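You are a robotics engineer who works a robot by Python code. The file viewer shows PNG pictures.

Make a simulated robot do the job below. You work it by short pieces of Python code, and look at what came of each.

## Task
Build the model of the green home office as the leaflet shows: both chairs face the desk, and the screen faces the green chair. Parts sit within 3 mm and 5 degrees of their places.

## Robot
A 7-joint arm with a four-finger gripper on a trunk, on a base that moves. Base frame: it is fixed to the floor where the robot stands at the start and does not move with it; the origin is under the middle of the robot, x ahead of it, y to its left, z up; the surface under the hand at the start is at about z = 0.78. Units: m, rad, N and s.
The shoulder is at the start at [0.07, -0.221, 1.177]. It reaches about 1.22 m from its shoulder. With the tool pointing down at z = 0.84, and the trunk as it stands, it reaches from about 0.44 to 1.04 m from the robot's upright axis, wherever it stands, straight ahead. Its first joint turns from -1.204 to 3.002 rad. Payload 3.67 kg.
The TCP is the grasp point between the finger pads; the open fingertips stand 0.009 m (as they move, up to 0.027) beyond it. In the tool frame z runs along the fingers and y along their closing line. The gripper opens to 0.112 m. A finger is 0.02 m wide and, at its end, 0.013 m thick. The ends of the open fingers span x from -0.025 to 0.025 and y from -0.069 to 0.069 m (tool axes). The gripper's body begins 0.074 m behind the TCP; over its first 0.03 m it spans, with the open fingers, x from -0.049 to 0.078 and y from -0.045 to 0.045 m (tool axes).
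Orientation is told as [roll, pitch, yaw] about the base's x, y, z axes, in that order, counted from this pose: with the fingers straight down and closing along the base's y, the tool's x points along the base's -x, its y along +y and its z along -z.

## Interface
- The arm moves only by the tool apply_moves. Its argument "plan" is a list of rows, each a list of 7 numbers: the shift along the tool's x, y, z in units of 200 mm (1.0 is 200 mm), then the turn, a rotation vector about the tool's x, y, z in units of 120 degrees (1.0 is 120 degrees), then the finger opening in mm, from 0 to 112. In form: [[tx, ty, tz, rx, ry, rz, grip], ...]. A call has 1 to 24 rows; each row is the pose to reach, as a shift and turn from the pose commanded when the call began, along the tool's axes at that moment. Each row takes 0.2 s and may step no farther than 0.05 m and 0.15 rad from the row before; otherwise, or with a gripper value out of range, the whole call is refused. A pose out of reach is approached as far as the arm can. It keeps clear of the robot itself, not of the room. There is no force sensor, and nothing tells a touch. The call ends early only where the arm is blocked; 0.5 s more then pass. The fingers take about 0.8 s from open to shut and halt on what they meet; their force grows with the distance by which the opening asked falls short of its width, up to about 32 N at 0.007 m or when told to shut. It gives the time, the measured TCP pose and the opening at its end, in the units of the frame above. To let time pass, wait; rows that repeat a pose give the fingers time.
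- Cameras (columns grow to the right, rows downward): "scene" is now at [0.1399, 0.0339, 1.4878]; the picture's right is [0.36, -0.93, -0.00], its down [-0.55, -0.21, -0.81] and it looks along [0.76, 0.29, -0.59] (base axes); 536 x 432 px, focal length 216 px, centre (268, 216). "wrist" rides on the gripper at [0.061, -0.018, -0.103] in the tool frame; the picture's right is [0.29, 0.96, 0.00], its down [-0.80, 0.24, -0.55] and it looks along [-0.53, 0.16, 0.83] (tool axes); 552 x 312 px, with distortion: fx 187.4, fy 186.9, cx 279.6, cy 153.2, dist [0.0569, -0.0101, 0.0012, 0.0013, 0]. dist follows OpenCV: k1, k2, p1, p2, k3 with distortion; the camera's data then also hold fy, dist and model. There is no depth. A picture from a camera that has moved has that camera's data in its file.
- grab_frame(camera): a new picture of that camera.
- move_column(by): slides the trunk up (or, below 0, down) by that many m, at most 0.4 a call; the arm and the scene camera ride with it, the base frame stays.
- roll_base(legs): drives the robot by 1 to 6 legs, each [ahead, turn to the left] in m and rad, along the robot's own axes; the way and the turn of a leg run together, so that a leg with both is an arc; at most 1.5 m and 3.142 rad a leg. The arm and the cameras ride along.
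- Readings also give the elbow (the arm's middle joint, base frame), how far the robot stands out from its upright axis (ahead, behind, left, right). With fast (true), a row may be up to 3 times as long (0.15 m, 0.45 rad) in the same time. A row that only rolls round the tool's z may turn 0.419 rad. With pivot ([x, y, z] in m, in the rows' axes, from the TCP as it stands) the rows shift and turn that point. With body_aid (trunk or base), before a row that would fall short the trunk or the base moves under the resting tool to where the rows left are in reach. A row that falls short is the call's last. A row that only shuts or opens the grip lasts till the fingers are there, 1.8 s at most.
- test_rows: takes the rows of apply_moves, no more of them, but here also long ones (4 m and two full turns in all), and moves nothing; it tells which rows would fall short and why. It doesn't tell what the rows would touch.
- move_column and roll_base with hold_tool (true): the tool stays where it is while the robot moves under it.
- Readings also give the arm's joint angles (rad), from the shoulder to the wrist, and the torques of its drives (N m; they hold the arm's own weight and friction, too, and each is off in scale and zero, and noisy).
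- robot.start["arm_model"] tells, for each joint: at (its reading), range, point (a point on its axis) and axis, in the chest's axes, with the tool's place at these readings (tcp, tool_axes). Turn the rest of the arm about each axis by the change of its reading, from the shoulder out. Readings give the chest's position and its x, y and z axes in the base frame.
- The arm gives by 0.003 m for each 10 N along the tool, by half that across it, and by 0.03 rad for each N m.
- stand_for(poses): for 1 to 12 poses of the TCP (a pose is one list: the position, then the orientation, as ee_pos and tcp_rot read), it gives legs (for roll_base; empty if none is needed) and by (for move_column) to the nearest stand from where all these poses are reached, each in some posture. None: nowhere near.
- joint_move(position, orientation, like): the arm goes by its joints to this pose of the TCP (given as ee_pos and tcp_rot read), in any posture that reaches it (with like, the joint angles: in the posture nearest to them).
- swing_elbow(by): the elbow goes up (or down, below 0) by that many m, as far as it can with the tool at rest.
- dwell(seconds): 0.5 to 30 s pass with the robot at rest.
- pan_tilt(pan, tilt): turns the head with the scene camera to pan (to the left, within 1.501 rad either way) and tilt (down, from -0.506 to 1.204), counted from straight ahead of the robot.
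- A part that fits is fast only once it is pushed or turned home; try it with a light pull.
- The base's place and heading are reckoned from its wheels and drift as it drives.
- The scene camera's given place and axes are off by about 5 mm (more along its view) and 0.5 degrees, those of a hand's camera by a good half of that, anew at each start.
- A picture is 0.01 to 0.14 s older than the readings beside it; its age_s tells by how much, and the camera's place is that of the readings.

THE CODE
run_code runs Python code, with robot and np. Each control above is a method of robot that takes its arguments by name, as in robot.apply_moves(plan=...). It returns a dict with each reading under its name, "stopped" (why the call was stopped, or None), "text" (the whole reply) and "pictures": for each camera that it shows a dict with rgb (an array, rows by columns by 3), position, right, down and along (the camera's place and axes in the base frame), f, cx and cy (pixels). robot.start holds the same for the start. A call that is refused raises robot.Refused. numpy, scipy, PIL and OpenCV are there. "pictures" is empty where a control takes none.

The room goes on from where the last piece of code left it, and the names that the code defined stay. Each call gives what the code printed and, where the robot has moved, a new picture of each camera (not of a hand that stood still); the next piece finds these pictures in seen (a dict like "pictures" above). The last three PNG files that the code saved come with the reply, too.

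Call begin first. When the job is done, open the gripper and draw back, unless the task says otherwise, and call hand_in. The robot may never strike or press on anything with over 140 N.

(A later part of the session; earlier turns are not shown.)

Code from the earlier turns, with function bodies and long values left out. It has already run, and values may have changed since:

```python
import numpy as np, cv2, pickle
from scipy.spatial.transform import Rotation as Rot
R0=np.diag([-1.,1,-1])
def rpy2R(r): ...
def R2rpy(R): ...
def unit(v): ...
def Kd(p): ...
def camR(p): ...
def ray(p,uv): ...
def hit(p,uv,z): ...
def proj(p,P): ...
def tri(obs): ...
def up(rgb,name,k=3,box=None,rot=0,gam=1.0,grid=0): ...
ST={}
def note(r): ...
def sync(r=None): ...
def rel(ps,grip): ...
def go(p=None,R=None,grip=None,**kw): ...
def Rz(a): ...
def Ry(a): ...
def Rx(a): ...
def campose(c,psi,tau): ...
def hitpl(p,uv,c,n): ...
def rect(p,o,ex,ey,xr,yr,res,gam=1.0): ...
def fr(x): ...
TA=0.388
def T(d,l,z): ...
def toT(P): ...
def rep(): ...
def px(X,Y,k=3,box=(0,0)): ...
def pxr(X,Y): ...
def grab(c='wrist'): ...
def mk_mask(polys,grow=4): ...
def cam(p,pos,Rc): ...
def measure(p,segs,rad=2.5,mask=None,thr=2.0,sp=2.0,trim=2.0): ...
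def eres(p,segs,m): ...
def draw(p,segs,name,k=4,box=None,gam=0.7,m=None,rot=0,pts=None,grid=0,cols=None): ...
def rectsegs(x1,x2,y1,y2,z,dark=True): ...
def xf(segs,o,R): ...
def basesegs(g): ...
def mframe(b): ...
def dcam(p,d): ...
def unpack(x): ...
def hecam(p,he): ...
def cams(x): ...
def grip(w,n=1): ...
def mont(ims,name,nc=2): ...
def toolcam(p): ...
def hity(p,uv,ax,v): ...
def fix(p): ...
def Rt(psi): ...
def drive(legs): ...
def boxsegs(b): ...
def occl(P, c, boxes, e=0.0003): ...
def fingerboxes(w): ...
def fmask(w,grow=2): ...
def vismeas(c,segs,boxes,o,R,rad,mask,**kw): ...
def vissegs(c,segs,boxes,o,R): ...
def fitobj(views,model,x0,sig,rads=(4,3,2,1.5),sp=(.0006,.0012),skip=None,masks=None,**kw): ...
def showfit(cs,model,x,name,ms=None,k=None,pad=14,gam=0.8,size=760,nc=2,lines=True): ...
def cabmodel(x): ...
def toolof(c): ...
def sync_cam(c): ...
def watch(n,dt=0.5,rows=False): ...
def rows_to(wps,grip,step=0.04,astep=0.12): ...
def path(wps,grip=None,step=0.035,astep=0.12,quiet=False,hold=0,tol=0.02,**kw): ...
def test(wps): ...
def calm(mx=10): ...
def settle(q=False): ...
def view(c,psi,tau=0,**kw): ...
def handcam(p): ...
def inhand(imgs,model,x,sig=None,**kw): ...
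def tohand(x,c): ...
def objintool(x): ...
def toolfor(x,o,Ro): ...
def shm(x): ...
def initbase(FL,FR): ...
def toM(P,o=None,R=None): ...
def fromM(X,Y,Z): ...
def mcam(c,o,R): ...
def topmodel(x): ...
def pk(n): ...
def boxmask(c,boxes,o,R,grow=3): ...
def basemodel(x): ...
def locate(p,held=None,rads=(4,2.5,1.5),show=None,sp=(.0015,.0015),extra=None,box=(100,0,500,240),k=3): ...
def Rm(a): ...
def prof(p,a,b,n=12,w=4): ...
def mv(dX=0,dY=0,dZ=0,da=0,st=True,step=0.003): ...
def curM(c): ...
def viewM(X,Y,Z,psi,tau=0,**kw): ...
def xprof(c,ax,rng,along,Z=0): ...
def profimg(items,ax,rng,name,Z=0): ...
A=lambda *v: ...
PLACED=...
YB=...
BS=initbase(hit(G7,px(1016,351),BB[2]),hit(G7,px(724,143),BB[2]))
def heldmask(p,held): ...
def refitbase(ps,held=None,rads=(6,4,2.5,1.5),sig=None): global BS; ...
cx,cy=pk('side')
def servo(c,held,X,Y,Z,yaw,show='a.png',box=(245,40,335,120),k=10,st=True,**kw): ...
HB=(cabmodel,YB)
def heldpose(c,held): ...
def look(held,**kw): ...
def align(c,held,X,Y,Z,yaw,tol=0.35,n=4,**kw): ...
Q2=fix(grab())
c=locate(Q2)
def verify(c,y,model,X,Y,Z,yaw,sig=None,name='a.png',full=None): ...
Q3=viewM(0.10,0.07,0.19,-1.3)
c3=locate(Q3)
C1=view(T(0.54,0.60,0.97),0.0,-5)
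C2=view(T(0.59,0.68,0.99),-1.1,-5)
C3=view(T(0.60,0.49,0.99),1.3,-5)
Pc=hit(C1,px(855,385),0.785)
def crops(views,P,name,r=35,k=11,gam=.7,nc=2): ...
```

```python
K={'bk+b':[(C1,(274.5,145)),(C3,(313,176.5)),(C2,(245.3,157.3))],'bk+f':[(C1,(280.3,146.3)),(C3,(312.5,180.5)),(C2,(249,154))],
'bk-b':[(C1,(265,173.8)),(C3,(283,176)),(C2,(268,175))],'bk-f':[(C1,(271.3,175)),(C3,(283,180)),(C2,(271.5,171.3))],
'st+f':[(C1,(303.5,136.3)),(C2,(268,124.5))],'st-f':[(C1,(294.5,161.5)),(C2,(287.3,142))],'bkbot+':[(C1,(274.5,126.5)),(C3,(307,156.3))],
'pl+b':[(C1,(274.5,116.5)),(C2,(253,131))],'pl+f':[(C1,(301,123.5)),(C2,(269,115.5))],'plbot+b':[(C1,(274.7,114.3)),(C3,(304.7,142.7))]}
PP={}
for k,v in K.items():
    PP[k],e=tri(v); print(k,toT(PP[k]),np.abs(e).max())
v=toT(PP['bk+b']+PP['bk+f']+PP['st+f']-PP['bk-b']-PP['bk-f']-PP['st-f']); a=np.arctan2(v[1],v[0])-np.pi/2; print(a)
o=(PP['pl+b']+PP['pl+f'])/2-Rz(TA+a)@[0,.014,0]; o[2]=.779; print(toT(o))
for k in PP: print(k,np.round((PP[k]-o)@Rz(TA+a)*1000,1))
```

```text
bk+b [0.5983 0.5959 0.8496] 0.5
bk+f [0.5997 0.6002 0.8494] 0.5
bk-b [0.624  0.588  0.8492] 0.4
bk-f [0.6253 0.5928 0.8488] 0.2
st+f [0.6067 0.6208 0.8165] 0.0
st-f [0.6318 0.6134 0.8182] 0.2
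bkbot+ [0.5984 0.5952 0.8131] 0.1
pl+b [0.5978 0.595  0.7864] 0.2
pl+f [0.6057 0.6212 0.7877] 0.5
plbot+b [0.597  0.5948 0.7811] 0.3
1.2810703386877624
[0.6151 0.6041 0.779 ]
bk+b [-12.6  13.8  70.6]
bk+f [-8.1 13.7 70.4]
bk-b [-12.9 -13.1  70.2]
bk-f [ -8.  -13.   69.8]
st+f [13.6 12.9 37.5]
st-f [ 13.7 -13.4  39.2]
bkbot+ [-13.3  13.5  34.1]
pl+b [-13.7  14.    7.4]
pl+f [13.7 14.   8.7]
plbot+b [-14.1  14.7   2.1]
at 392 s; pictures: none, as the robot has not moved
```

```python
def objframe(x): return T(x['d'],x['l'],x['z']),Rz(TA+x['a'])@Ry(x.get('ry',0))@Rx(x.get('rx',0))
def chairmodel(x):
    o,R=objframe(x); w=x['W']/2; p=x['P']/2
    B=[[-p,p,-p,p,0,x['hp']],[x['xb'],x['xf'],-w,w,x['z1'],x['z2']],[x['xb'],x['xb']+x['t'],-w,w,x['z1'],x['H']]]
    S=boxsegs(B[0])+boxsegs(B[1])+boxsegs(B[2])
    for i in (4,5,6,7,8,9,10,11, 15,19,20,23, 28,29,30,31): S[i]=None
    return o,R,S,B
def chairfull(x):
    o,R,S,B=chairmodel(x); return o,R,sum([boxsegs(b) for b in B],[]),B
d_,l_,_=toT(o)
x0=dict(d=d_,l=l_,z=.779,a=a,rx=0,ry=0,P=.028,hp=.0075,W=.027,xb=-.013,xf=.0137,t=.0047,z1=.034,z2=.0382,H=.070)
for uv in [(928,208),(1032,425),(640,338)]: print('neighbour in chair frame',np.round((hit(C1,px(*uv),0.795)-o)@Rz(TA+a)*1000))
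RG=Rz(np.pi)@Ry(-np.radians(15))@R0   # tool in the chair's frame
PG=np.array([.0045,0,.055])
o,R=objframe(x0)
go(ST['cp']+[0,0,0.04],None)
go(o+R@(PG+[0,0,.06]),Rt(0),grip=50,quiet=True)
go(o+R@(PG+[0,0,.055]),R@RG); settle(); C4=fix(grab())
sg=dict(d=.002,l=.002,a=.02,P=.0005,hp=.001,W=.0005,xb=.0005,xf=.0005,t=.0005,z1=.001,z2=.001,H=.001)
CH,cs,ms=fitobj([C1,C2,C3,C4],chairmodel,x0,sg,rads=(3,2,1.2,1.0),trim=1.5,sp=(.0007,.0015))
showfit(cs,chairfull,CH,'a.png',ms,pad=8)
```

```text
neighbour in chair frame [ 2. 64. 16.]
neighbour in chair frame [60. 11. 16.]
neighbour in chair frame [-71.   4.  16.]
t 393.1 T [0.6153 0.5439 0.9231] err [0.4 1.6 1.3] rpy [-0.02, 0.08, 1.392] rerr [ 0.004  0.005 -0.002] w 0.1118 elbT [0.74 0.44 1.59] q [ 2.38  0.84 -0.25  2.18  1.61  0.39 -1.78]
t 402.2 T [0.6168 0.6092 0.8889] err [ 0.4  0.8 -0.1] rpy [-0.001, -0.261, -1.471] rerr [0.001 0.001 0.001] w 0.0501 elbT [0.71 0.5  1.55] q [ 2.17  0.77 -0.08  1.92  2.23  0.54  0.55]
t 406.2 T [0.6168 0.6092 0.8885] err [ 0.4  0.8 -0.5] rpy [-0.002, -0.261, -1.471] rerr [0.001 0.002 0.001] w 0.0501 elbT [0.71 0.5  1.55] q [ 2.17  0.77 -0.08  1.92  2.23  0.54  0.55]
d=615.0(0.4) l=604.9(0.4) a=1282.5(3.5) P=28.1(0.2) hp=8.6(0.6) W=26.8(0.1) xb=-13.5(0.1) xf=14.0(0.1) t=4.8(0.1) z1=35.7(0.5) z2=35.9(0.5) H=70.2(0.4)
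n [147, 141, 97, 175] med [0.15, 0.22, 0.21, 0.12] dcam max 0.8
at 406 s; pictures: scene, wrist, a.png
```

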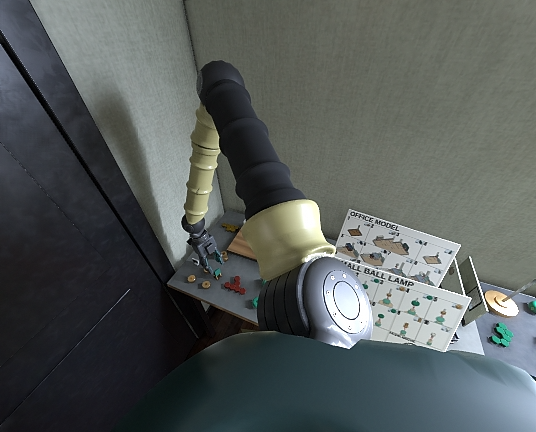

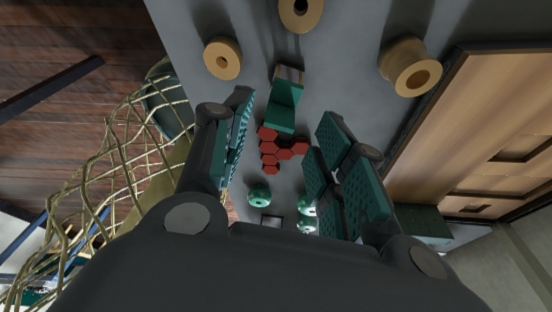

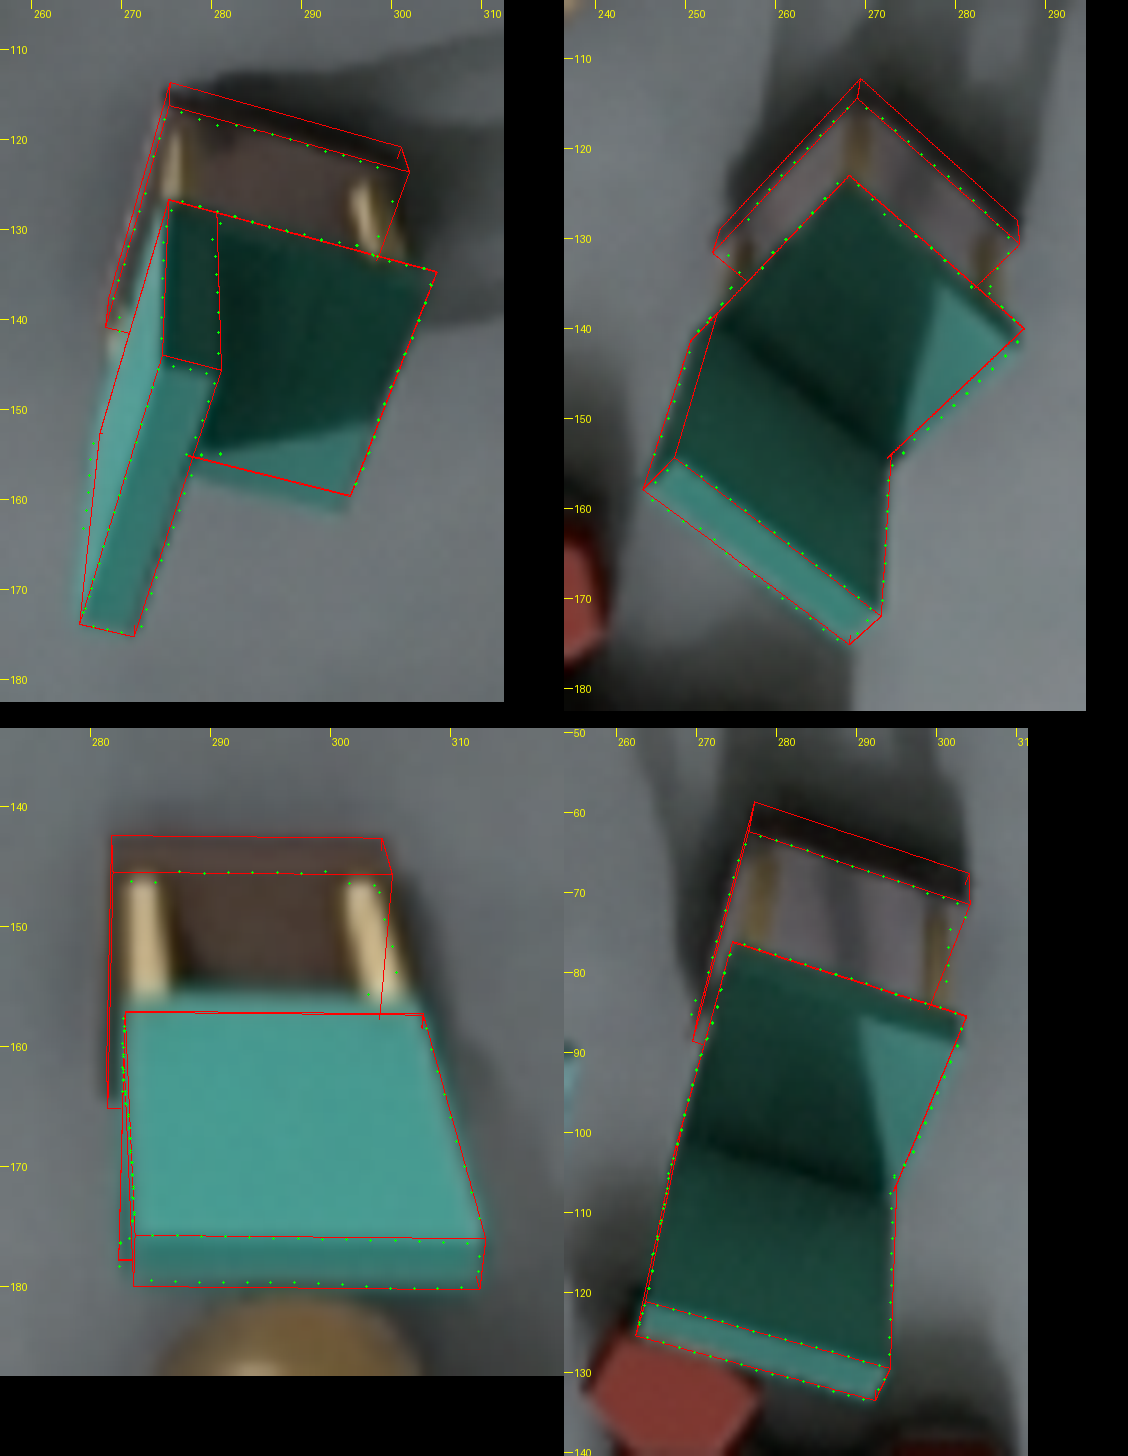

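```python
CH.update(z1=.0335,z2=.0393,hp=.008,xf=.0135)
def chairmodel(x):
    o,R=objframe(x); w=x['W']/2; p=x['P']/2
    B=[[-p,p,-p,p,0,x['hp']],[x['xb'],x['xf'],-w,w,x['z1'],x['z2']],[x['xb'],x['xb']+x['t'],-w,w,x['z1'],x['H']]]
    S=boxsegs(B[0])+boxsegs(B[1])+boxsegs(B[2])
    for i in (4,5,6,7,8,9,10,11, 13,15,16,18,19,20,23, 28,29,30,31,33,34): S[i]=None
    return o,R,S,B
sync_cam(cs[3]); o,R=objframe(CH)
go(o+R@PG,R@RG,grip=44,step=0.015); settle(); C5=fix(grab())
X2,cs,ms=fitobj([C5],chairmodel,CH,dict(d=.002,l=.002,z=.001,a=.01),rads=(3,2,1.2))
tp,tR=toolof(cs[0]); o,R=objframe(X2); print('tcp in chair',(tp-o)@R*1000, Rot.from_matrix(R.T@tR@RG.T).as_rotvec())
showfit(cs,chairfull,X2,'a.png',ms,pad=30,size=1000)
```

```text
resync mm [ 0.   1.6 -0.9] [0.0013 0.0034 0.0007]
t 407.7 T [0.6151 0.6094 0.8356] err [-1.2  0.2  1.6] rpy [-0.002, -0.263, -1.471] rerr [-0.001  0.002 -0.   ] w 0.0434 elbT [0.7  0.53 1.51] q [ 2.03  0.76 -0.02  1.86  2.23  0.49  0.55]
t 411.8 T [0.6149 0.6096 0.836 ] err [-1.4  0.4  2. ] rpy [-0.002, -0.261, -1.471] rerr [ 0.001  0.002 -0.   ] w 0.0434 elbT [0.7  0.53 1.51] q [ 2.03  0.76 -0.02  1.86  2.23  0.49  0.55]
d=614.1(0.6) l=604.2(0.6) z=778.9(0.5) a=1285.1(6.1)
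n [118] med [0.18] dcam max 0.1
tcp in chair [ 5.7935  0.8102 57.5437] [ 0.0032 -0.0016 -0.004 ]
at 412 s; pictures: scene, wrist, a.png
```

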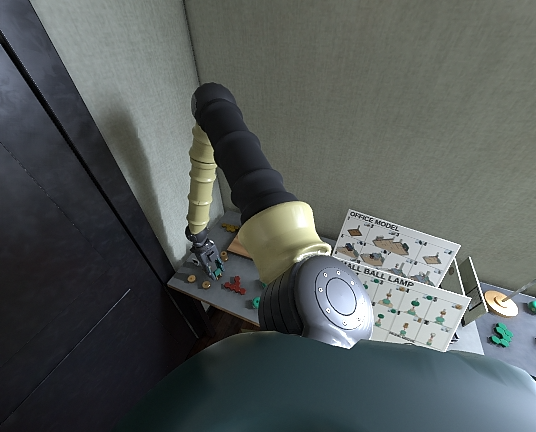

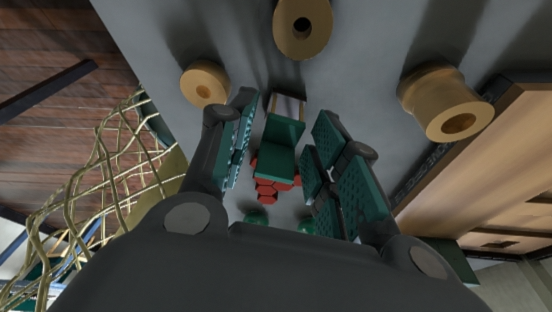

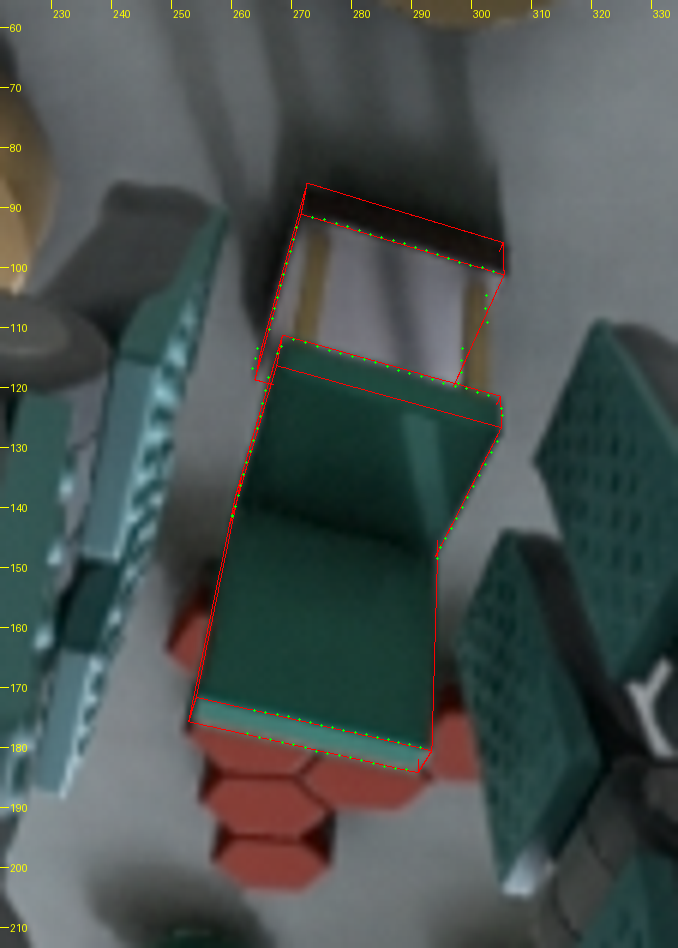

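```python
go(ST['cp']+R@[-.0015,-.0008,-.003],step=0.004); calm()
for w in (34,29,24,0): grip(w)
C6=fix(grab())
go(ST['cp']+[0,0,0.025],step=0.008); calm(); C7=fix(grab())
y=tohand(X2,C6); y['l']=0
FM=mk_mask([[(225,85),(268,88),(268,100),(255,190),(215,200)]],1)
YC,cs,ms=inhand([C7],chairmodel,y,dict(d=.002,l=.001,z=.001,a=.005,rx=.004,ry=.008),rads=(3,2,1.2),masks=[FM])
o,R,S,B=chairfull(YC)
mont([draw(cs[0],vissegs(cs[0],S,B,o,R),None,7,(235,75,335,200),gam=.7,grid=10,m=ms[0]),draw(C7,[],None,7,(235,75,335,200),gam=.7,grid=10)],'a.png')
```

```text
t 412.6 T [0.6166 0.6084 0.8316] err [-0.   0.9  0.6] rpy [-0.002, -0.261, -1.471] rerr [ 0.001  0.002 -0.   ] w 0.0434 elbT [0.7  0.53 1.5 ] q [ 2.02  0.76 -0.02  1.86  2.22  0.48  0.55]
grip 34 -> 0.0336 None
grip 29 -> 0.0281 None
grip 24 -> 0.0268 None
grip 0 -> 0.0268 None
t 418.4 T [0.6156 0.6073 0.8574] err [-1.  -0.2  1.4] rpy [0.0, -0.256, -1.472] rerr [ 0.006  0.001 -0.001] w 0.0268 elbT [0.7  0.52 1.52] q [ 2.09  0.76 -0.05  1.89  2.22  0.5   0.56]
d=-8.7(0.1) l=0.5(0.2) z=-53.4(0.2) a=-3135.6(4.2) rx=0.8(3.6) ry=-260.2(5.0)
n [90] med [0.1] dcam max 0.0
at 420 s; pictures: scene, wrist, a.png
```

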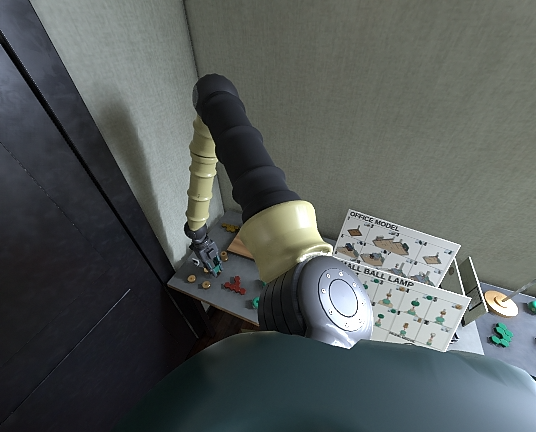

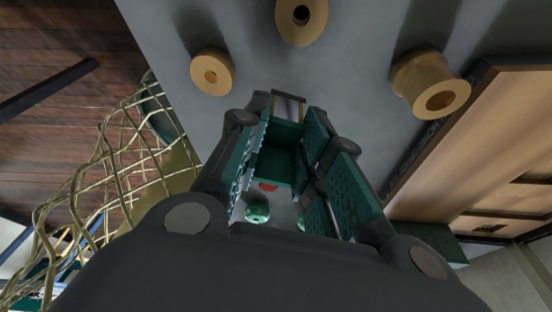

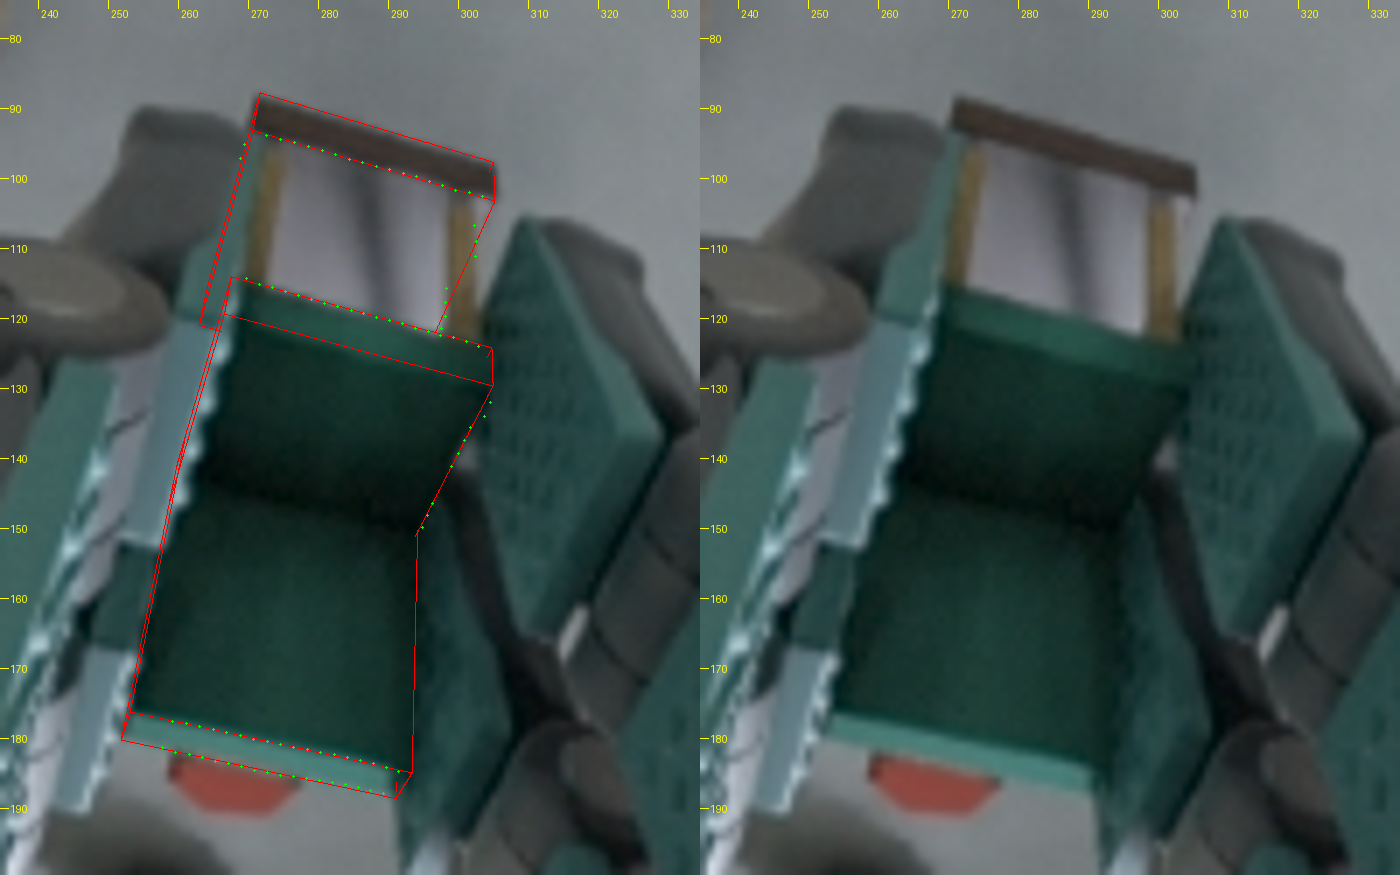

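```python
YC.update(l=.0006,a=-np.pi+.003,rx=0); HC=(chairfull,YC)
cx,cy=pk('gren')
def tf(held,X,Y,Z,yaw): return toolfor(held[1],fromM(X,Y,Z),Rm(yaw))
path([(ST['cp']+[0,0,0.04],None),tf(HC,.15,.03,.035,np.pi),tf(HC,.17,cy,.03,np.pi),tf(HC,.205,cy,.02,np.pi)],step=0.025); calm(); assert ST['w']>.024
c=look(HC,box=(100,0,552,260),k=3)
```

```text
t 429.3 T [0.9133 0.4415 0.8794] err [-1.4 -0.5  1.2] rpy [0.002, -0.255, -1.165] rerr [ 0.005  0.001 -0.006] w 0.0268 elbT [0.82 0.32 1.55] q [ 2.58  1.08 -0.65  1.77  2.09  0.6  -0.14]

n [954] med [0.39] dcam max 0.8
held part in model: mm [203.98 154.95  20.95] ypr [ 3.136  -0.0023  0.    ]
at 432 s; pictures: scene, wrist, a.png
```

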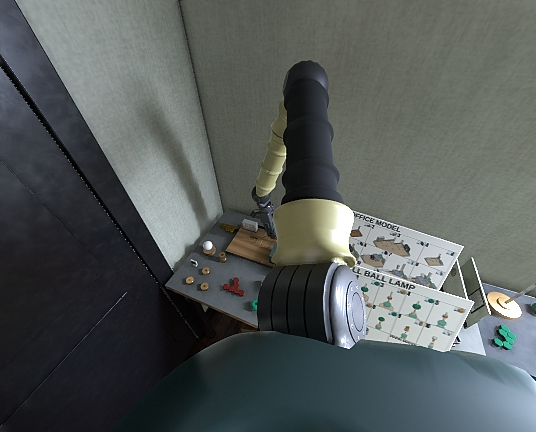

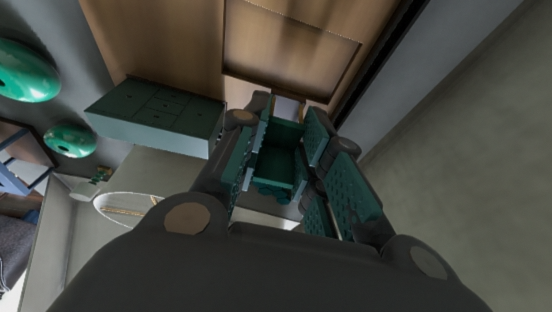

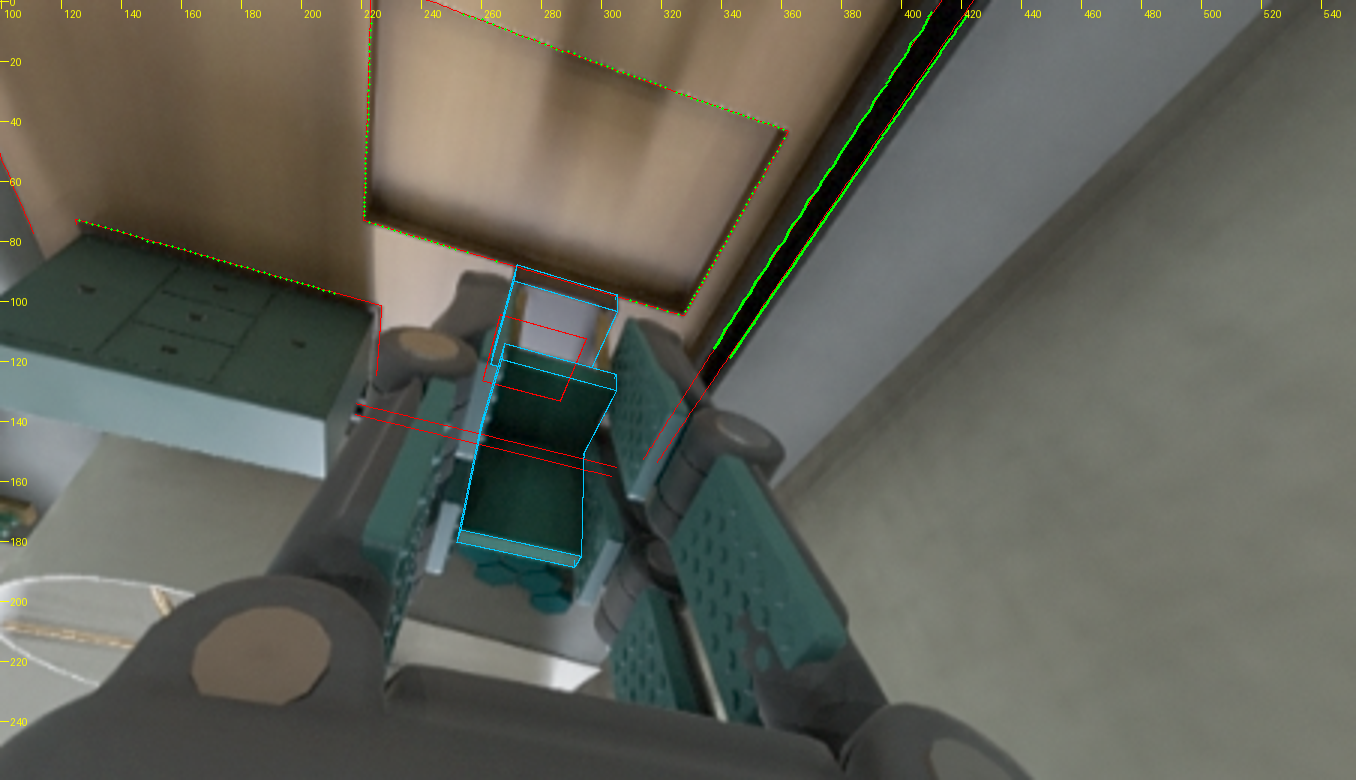

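```python
s=open('helpers3.py').read()
old=s[s.index("        if cA[:,2].min()<0.01: continue"):s.index("        P=A+t[:,None]*(B-A); uv=proj")]
new='''        t=np.linspace(0,1,801); cc=cA[0]+t[:,None]*(cA[1]-cA[0]); t=t[(cc[:,2]>0.01)&(np.hypot(cc[:,0],cc[:,1])<2*cc[:,2])]
        if len(t)<3: continue
        q=proj(p,A+t[:,None]*(B-A)); cl=np.r_[0,np.cumsum(np.linalg.norm(np.diff(q,axis=0),axis=1))]; L=cl[-1]
        if L<2*trim+1: continue
        t=np.interp(np.linspace(trim,L-trim,max(2,int(L/sp))),cl,t)
'''
s=s.replace(old,new); open('helpers3.py','w').write(s); exec(s)
EXTRA=[(A(.2678,.015,.009),A(.2678,.2,.009),A(.271,.1075,.009)),(A(.274,.015,.009),A(.274,.2,.009),A(.271,.1075,.009)),
       (A(.015,.2077,.009),A(.26,.2077,.009),A(.1375,.211,.009)),(A(.015,.2138,.009),A(.26,.2138,.009),A(.1375,.211,.009))]
c=locate(ST['img'],HC)
c=servo(c,HC,cx,cy,0.016,np.pi,show='b.png',box=(100,0,552,260),k=3)
c=servo(c,HC,cx,cy,0.003,np.pi,box=(245,60,335,140))
```

```text
n [369] med [0.15] dcam max 0.8
held part in model: mm [203.99 154.82  20.92] ypr [ 3.1361 -0.0017  0.0003]
resync mm [-0.8  0.9  0.9] [ 0.0014  0.001  -0.0055]
t 437.1 T [0.9171 0.4109 0.8736] err [ 1.5 -1.1 -0.6] rpy [0.002, -0.261, -1.154] rerr [-0.    -0.001  0.005] w 0.0268 elbT [0.82 0.32 1.55] q [ 2.6   1.08 -0.73  1.8   2.08  0.55 -0.17]

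n [363] med [0.11] dcam max 0.6
held part in model: mm [235.03 156.77  15.84] ypr [-3.1381  0.001   0.0017]
resync mm [ 1.2  0.1 -0.2] [-0.0016  0.0012  0.0035]
t 441.3 T [0.9134 0.4104 0.8625] err [-2.2 -1.5  1.3] rpy [0.002, -0.261, -1.154] rerr [-0.    -0.001  0.005] w 0.0268 elbT [0.83 0.32 1.54] q [ 2.58  1.1  -0.7   1.79  2.06  0.54 -0.15]

n [385] med [0.11] dcam max 0.9
held part in model: mm [235.25 154.79   3.84] ypr [-3.1378  0.0004  0.0013]
at 441 s; pictures: scene, wrist, b.png, a.png
```

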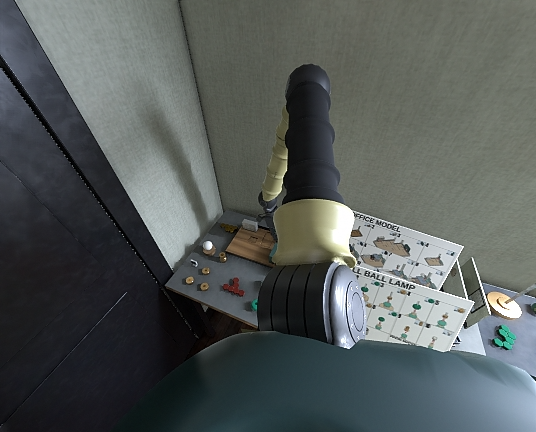

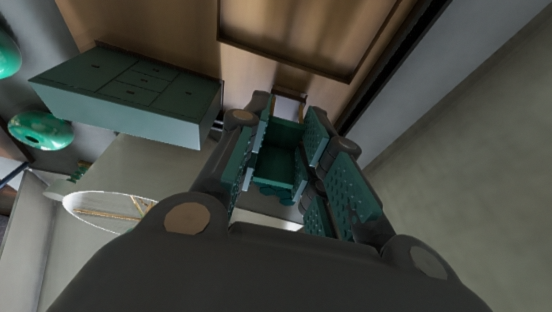

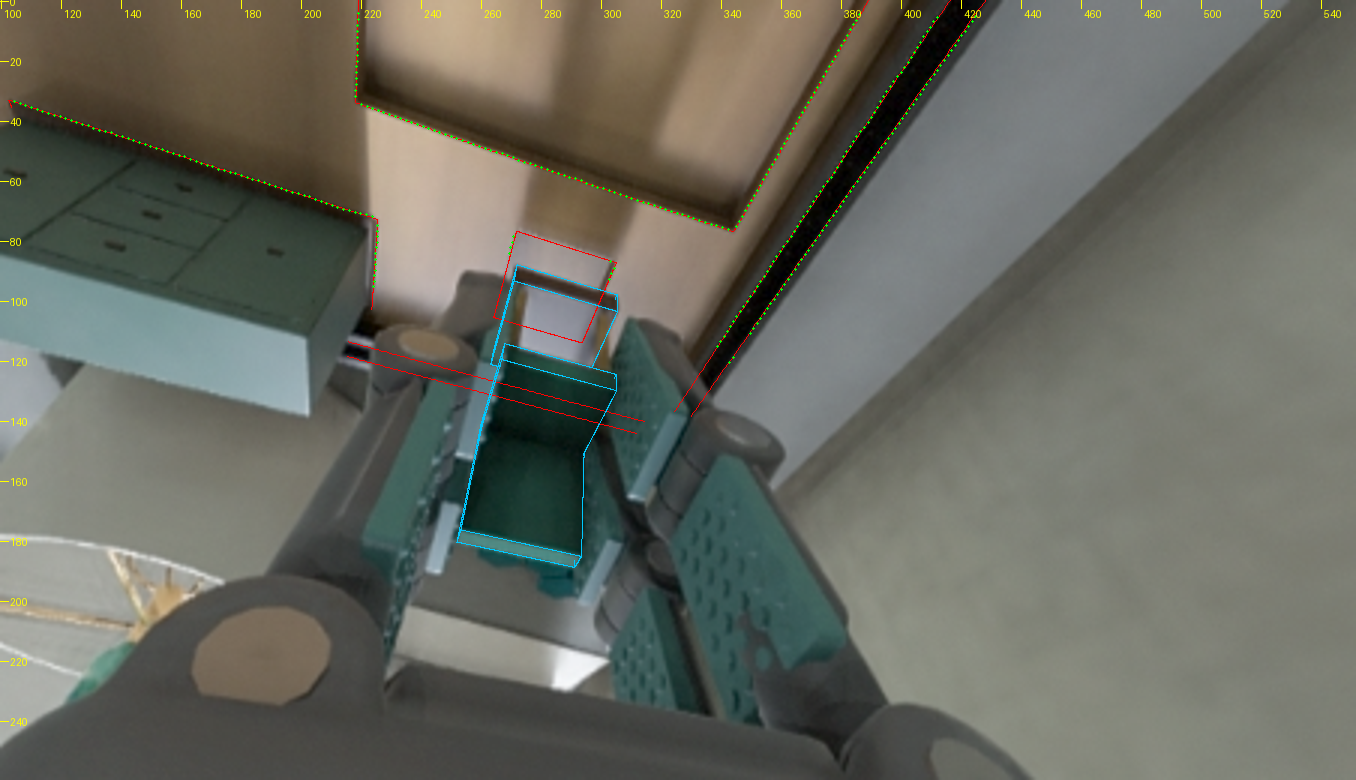

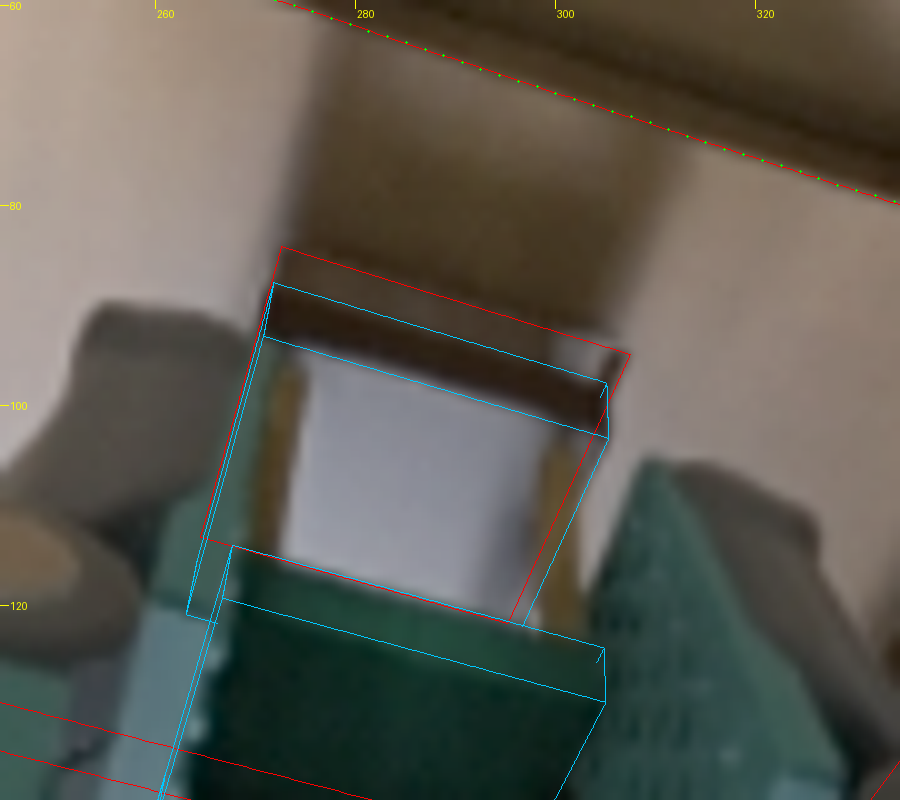

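```python
bx=dict(box=(245,60,335,140))
c=align(c,HC,cx,cy-.0003,0.002,np.pi,tol=0.4,n=3,**bx)
def insert(c,held,Zs,X=None,Y=None,**kw):
    for Z in Zs:
        P,e=heldpose(c,held); 
        mv(0 if X is None else np.clip(X*1000-P[0],-.5,.5),0 if Y is None else np.clip(Y*1000-P[1],-.5,.5),Z-P[2]); print('   torques',ST['r']['joint torques']); c=look(held,**kw)
        if heldpose(c,held)[0][2]>Z+1.5: print('resisted'); break
    return c
P,e=heldpose(c,HC)
if np.abs(P[:2]-np.array([cx,cy-.0003])*1000).max()<0.55: c=insert(c,HC,(-2.5,-6,-9),**bx)
```

```text
t 443.9 T [0.9162 0.4106 0.8597] err [ 0.1 -1.6  0.4] rpy [-0.004, -0.262, -1.162] rerr [-0.004  0.004 -0.001] w 0.0268 elbT [0.82 0.32 1.54] q [ 2.58  1.1  -0.7   1.78  2.06  0.55 -0.14]

n [385] med [0.1] dcam max 1.0
held part in model: mm [234.99 155.63   1.76] ypr [3.1356 0.0008 0.0044]
aligned
t 449.9 T [0.9152 0.4104 0.855 ] err [-0.9 -1.9 -0.1] rpy [0.001, -0.258, -1.164] rerr [ 0.002  0.001 -0.002] w 0.0268 elbT [0.82 0.32 1.54] q [ 2.56  1.1  -0.69  1.79  2.05  0.54 -0.12]
   torques [17.0, -40.7, 4.29, -3.1, 0.44, 0.78, 0.07]

n [395] med [0.09] dcam max 1.2
held part in model: mm [234.91 155.37  -3.14] ypr [ 3.1359 -0.0004  0.0033]
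t 454.5 T [0.9149 0.41   0.8523] err [-1.2 -2.2  0.1] rpy [-0.001, -0.26, -1.164] rerr [-0.001  0.002 -0.002] w 0.0268 elbT [0.82 0.32 1.53] q [ 2.56  1.12 -0.68  1.78  2.05  0.55 -0.13]
   torques [17.7, -39.38, 4.29, -4.76, 0.21, 0.8, -0.04]

n [404] med [0.09] dcam max 1.3
held part in model: mm [235.14 155.43  -5.92] ypr [3.1356 0.0009 0.0043]
t 458.8 T [0.9152 0.4102 0.8505] err [-0.9 -2.   1.4] rpy [-0.001, -0.26, -1.164] rerr [-0.001  0.002 -0.002] w 0.0268 elbT [0.83 0.32 1.52] q [ 2.56  1.13 -0.68  1.76  2.05  0.55 -0.14]
   torques [17.56, -39.16, 4.22, -4.9, 0.3, 0.77, 0.0]

n [409] med [0.11] dcam max 1.2
held part in model: mm [235.14 155.69  -8.34] ypr [ 3.1358 -0.      0.0034]
at 459 s; pictures: scene, wrist, a.png
```

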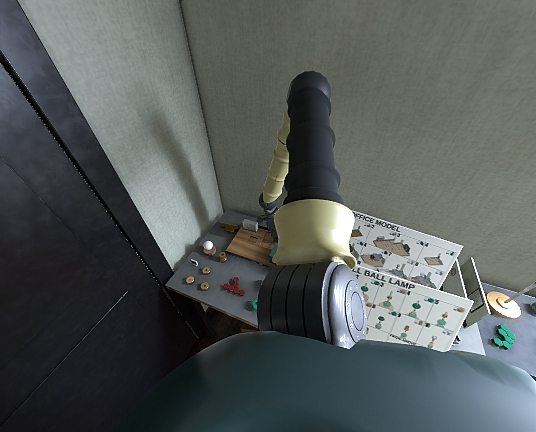

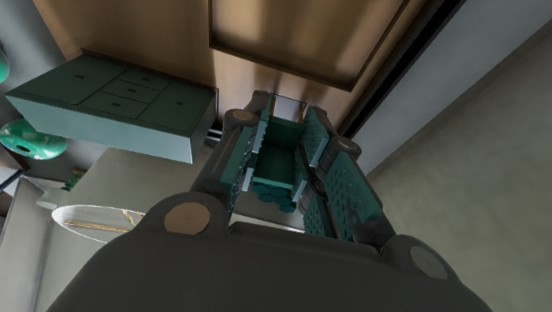

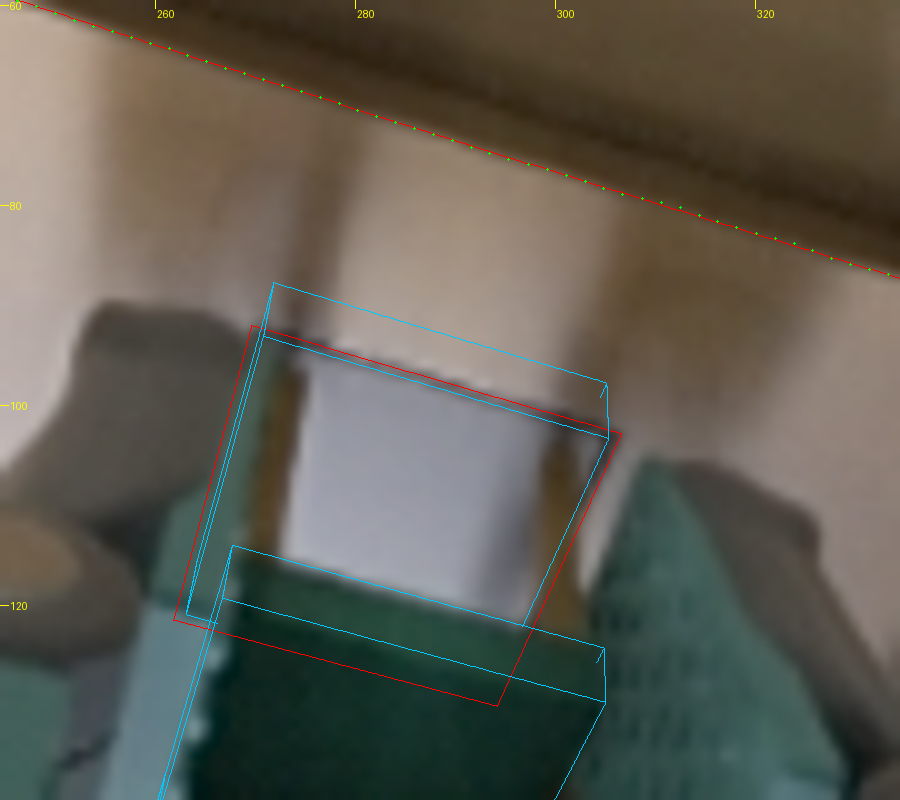

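```python
mv(0,0,-2); print(ST['r']['joint torques']); c=look(HC,show=None)
mv(0,0,1.8)
for w in (31,38): grip(w)
calm()
go(ST['cp']+Rm(0)@[-.02,0,0.075],step=0.012); calm()
PLACED+= [[cx-.014,cx+.014,cy-.014,cy+.014,0,.032],[cx+.008,cx+.014,cy-.014,cy+.014,0,.063]]
Q4=fix(grab()); c=locate(Q4)
verify(c,CH,chairmodel,cx,cy,-.008,np.pi,sig=dict(d=.001,l=.001,z=.001,a=.01),full=chairfull);
```

```text
t 462.5 T [0.9155 0.4106 0.8502] err [-0.6 -1.6  3.1] rpy [0.004, -0.261, -1.161] rerr [ 0.    -0.003  0.002] w 0.0268 elbT [0.83 0.31 1.51] q [ 2.55  1.16 -0.66  1.72  2.05  0.58 -0.17]
[15.84, -37.03, 5.36, -3.1, 0.51, -0.21, 0.14]

n [415] med [0.12] dcam max 0.7
held part in model: mm [234.82 155.36  -8.45] ypr [ 3.1389  0.0009 -0.0018]
t 470.2 T [0.9157 0.4106 0.8503] err [-0.4 -1.6  1.4] rpy [0.002, -0.259, -1.164] rerr [ 0.002 -0.001 -0.001] w 0.0268 elbT [0.83 0.32 1.52] q [ 2.55  1.14 -0.67  1.76  2.05  0.56 -0.14]
grip 31 -> 0.0307 None
grip 38 -> 0.038 None
t 478.9 T [0.9147 0.4304 0.9234] err [-0.8 -1.8 -0.5] rpy [0.005, -0.256, -1.166] rerr [ 0.005 -0.002 -0.003] w 0.038 elbT [0.81 0.31 1.58] q [ 2.7   1.03 -0.76  1.81  2.14  0.61 -0.21]

n [319] med [0.09] dcam max 0.6
d=915.9(0.1) l=407.0(0.4) z=796.4(0.5) a=1598.1(7.9)
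n [87] med [0.22] dcam max 0.0
in model [234.7 155.1  -8. ] want [235.  155.6  -8. ] dyaw -0.0001 0 0
at 484 s; pictures: scene, wrist, a.png
```

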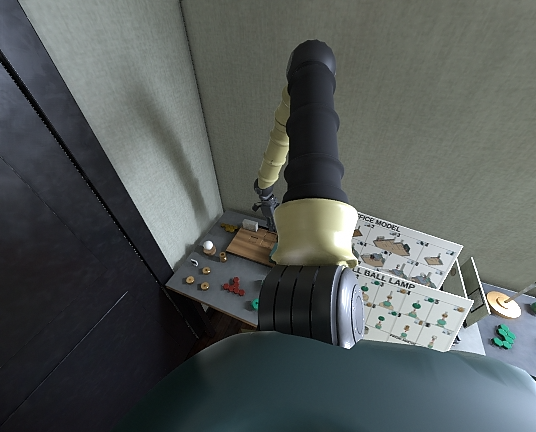

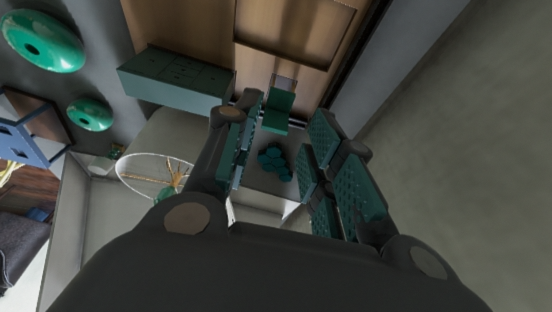

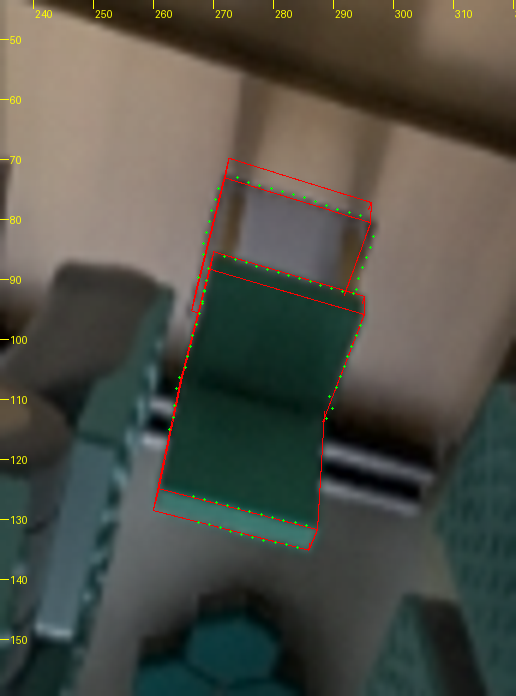

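```python
path([(ST['cp']+Rm(0)@[-.06,-.04,0.07],None),(T(0.76,0.5,1.17),Rt(-0.3))],grip=60); calm()
grip(112)
drive([[-0.30,0]]); calm(); sync()
D0=fix(grab()); up(D0,'a.png',3,gam=.7,grid=20)
```

```text
t 489.8 T [0.7577 0.4981 1.1697] err [-2.3 -1.9 -0.3] rpy [0.006, -0.005, 0.086] rerr [ 0.006 -0.004 -0.002] w 0.0601 elbT [0.63 0.28 1.8 ] q [ 2.96  0.52 -0.8   2.2   2.66  0.48 -1.7 ]
grip 112 -> 0.1116 None
stopped None robotT [ 0.1494 -0.2168  0.    ] 1.613
t 494.4 T [0.7687 0.1995 1.17  ] err [0. 0. 0.] rpy [0.003, -0.003, 0.089] rerr [0. 0. 0.] w 0.1116 elbT [ 0.64 -0.03  1.8 ] q [ 2.96  0.52 -0.8   2.2   2.66  0.48 -1.7 ]
at 496 s; pictures: scene, wrist, a.png
```

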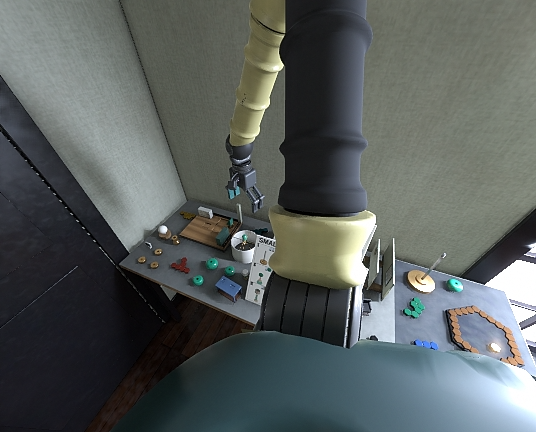

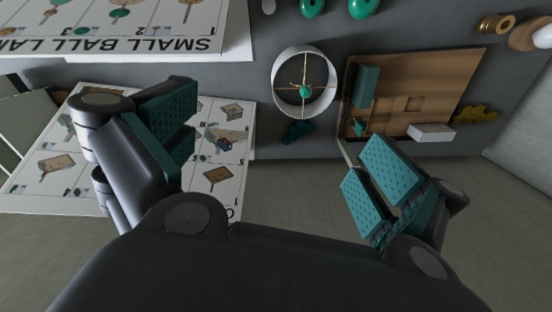

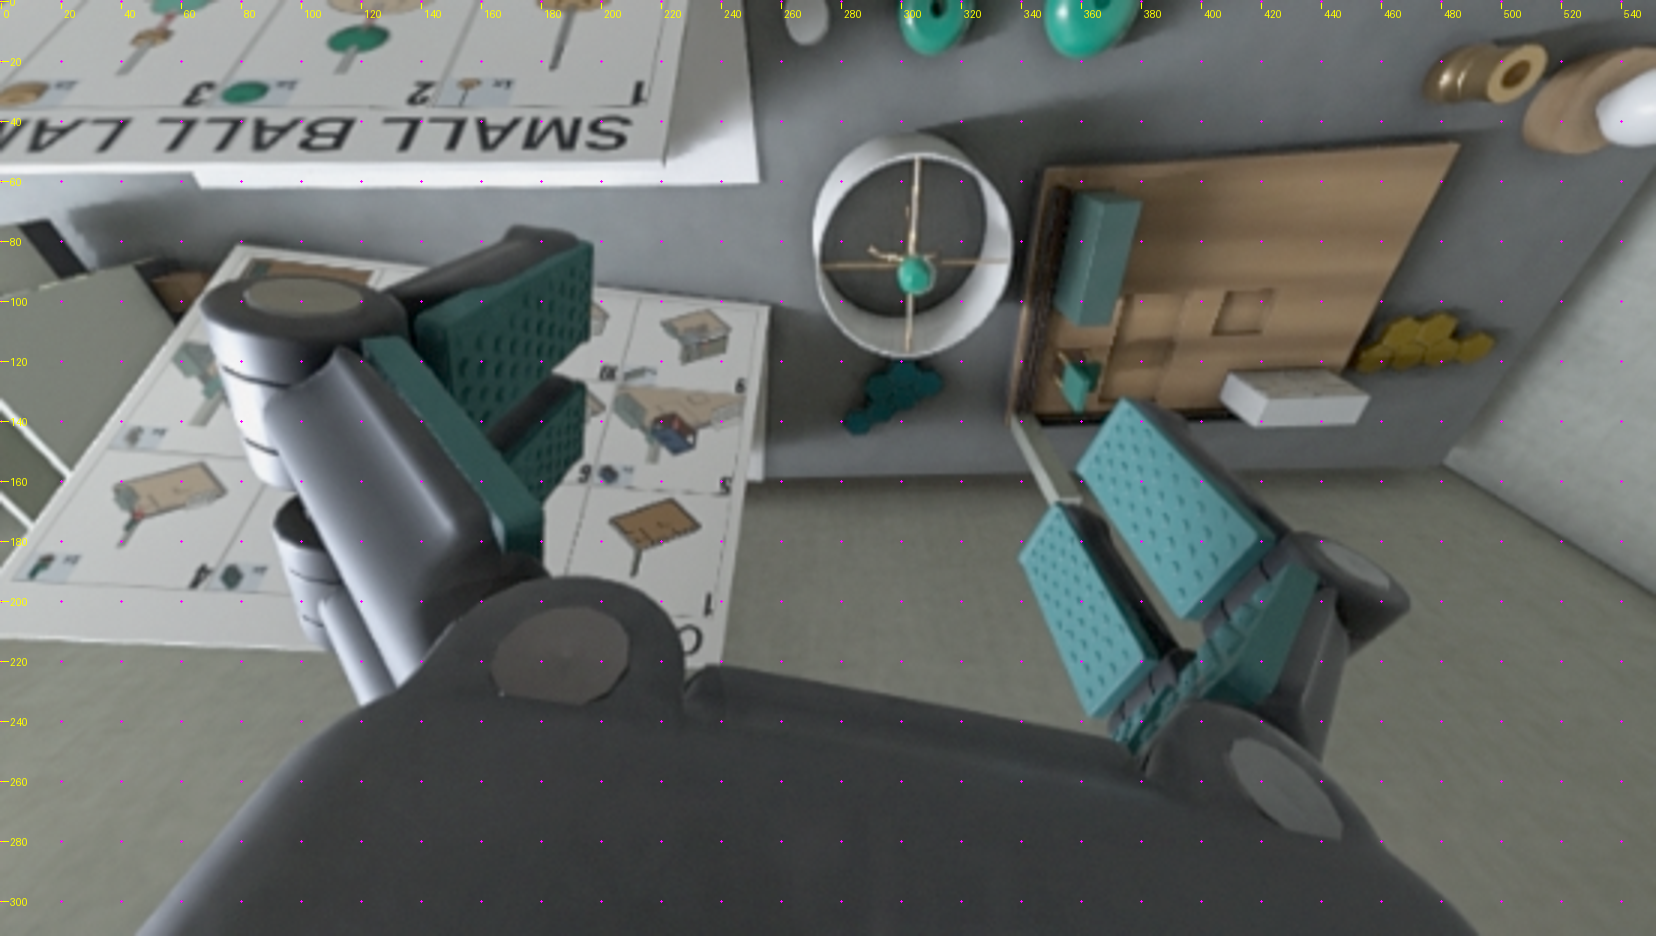

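```python
cs,ms=refitbase([D0],rads=(5,3,2,1.5))
go(T(0.66,0.28,1.27),Rt(0.3)); calm()
def jm(p,R,like):
    r=robot.joint_move(position=[float(v) for v in p],orientation=[float(v) for v in R2rpy(R)],like=like); note(r); print(r['stopped']); calm(); sync(); rep()
jm(T(0.66,0.30,1.27),Rt(0.3),[2.6,0.1,-0.3,2.1,0.1,-0.7,0.3])
```

```text
d=752.6(1.0) l=634.0(0.9) z=804.3(0.7) a=26.9(1.9)
n [258] med [0.13] dcam max 0.3
t 498.6 T [0.6706 0.2711 1.2589] err [ 10.6  -8.9 -11.1] rpy [-0.005, -0.002, 0.633] rerr [-0.003 -0.005 -0.055] w 0.1116 elbT [ 0.55 -0.02  1.85] q [ 2.96  0.32 -0.59  2.2   2.86  0.63 -2.19]
None
t 506.8 T [0.6601 0.3011 1.2699] err [0. 0. 0.] rpy [-0.003, 0.0, 0.687] rerr [0. 0. 0.] w 0.1116 elbT [0.39 0.1  1.84] q [ 2.72  0.01 -0.74  2.15  0.42 -0.7   0.29]
at 507 s; pictures: scene, wrist
```

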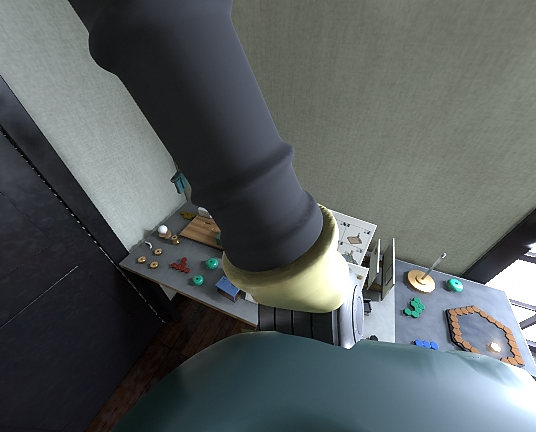

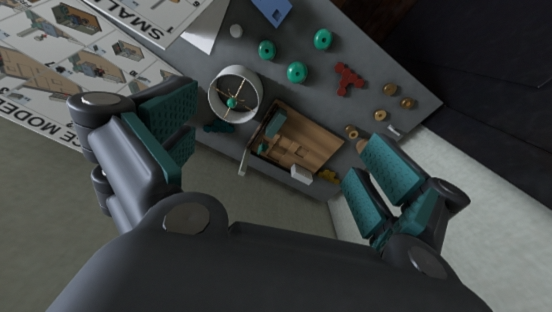

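```python
go(T(0.56,0.27,1.10),Rt(-0.3),quiet=True)
D1=view(T(0.50,0.25,1.0),0.0,-5)
D2=view(T(0.58,0.34,1.0),-1.4,-5)
up(D1,'a.png',3,gam=.7,grid=20);up(D2,'b.png',3,gam=.7,grid=20)
```

```text
t 513.2 T [0.5536 0.2494 0.8912] err [-0.8 -0.2 -0.6] rpy [-0.02, 0.082, 0.093] rerr [ 0.005 -0.001 -0.001] w 0.1116 elbT [0.67 0.23 1.58] q [ 2.19  0.64 -0.19  2.22  0.79  0.16  0.49]
t 519.2 T [0.5895 0.2856 0.8921] err [ 0.6 -0.7  0.3] rpy [-0.027, 0.087, -1.301] rerr [0.003 0.003 0.005] w 0.1116 elbT [0.81 0.1  1.51] q [ 2.26  1.04 -0.    2.17  1.13  0.56  1.28]
at 519 s; pictures: scene, wrist, a.png, b.png
```

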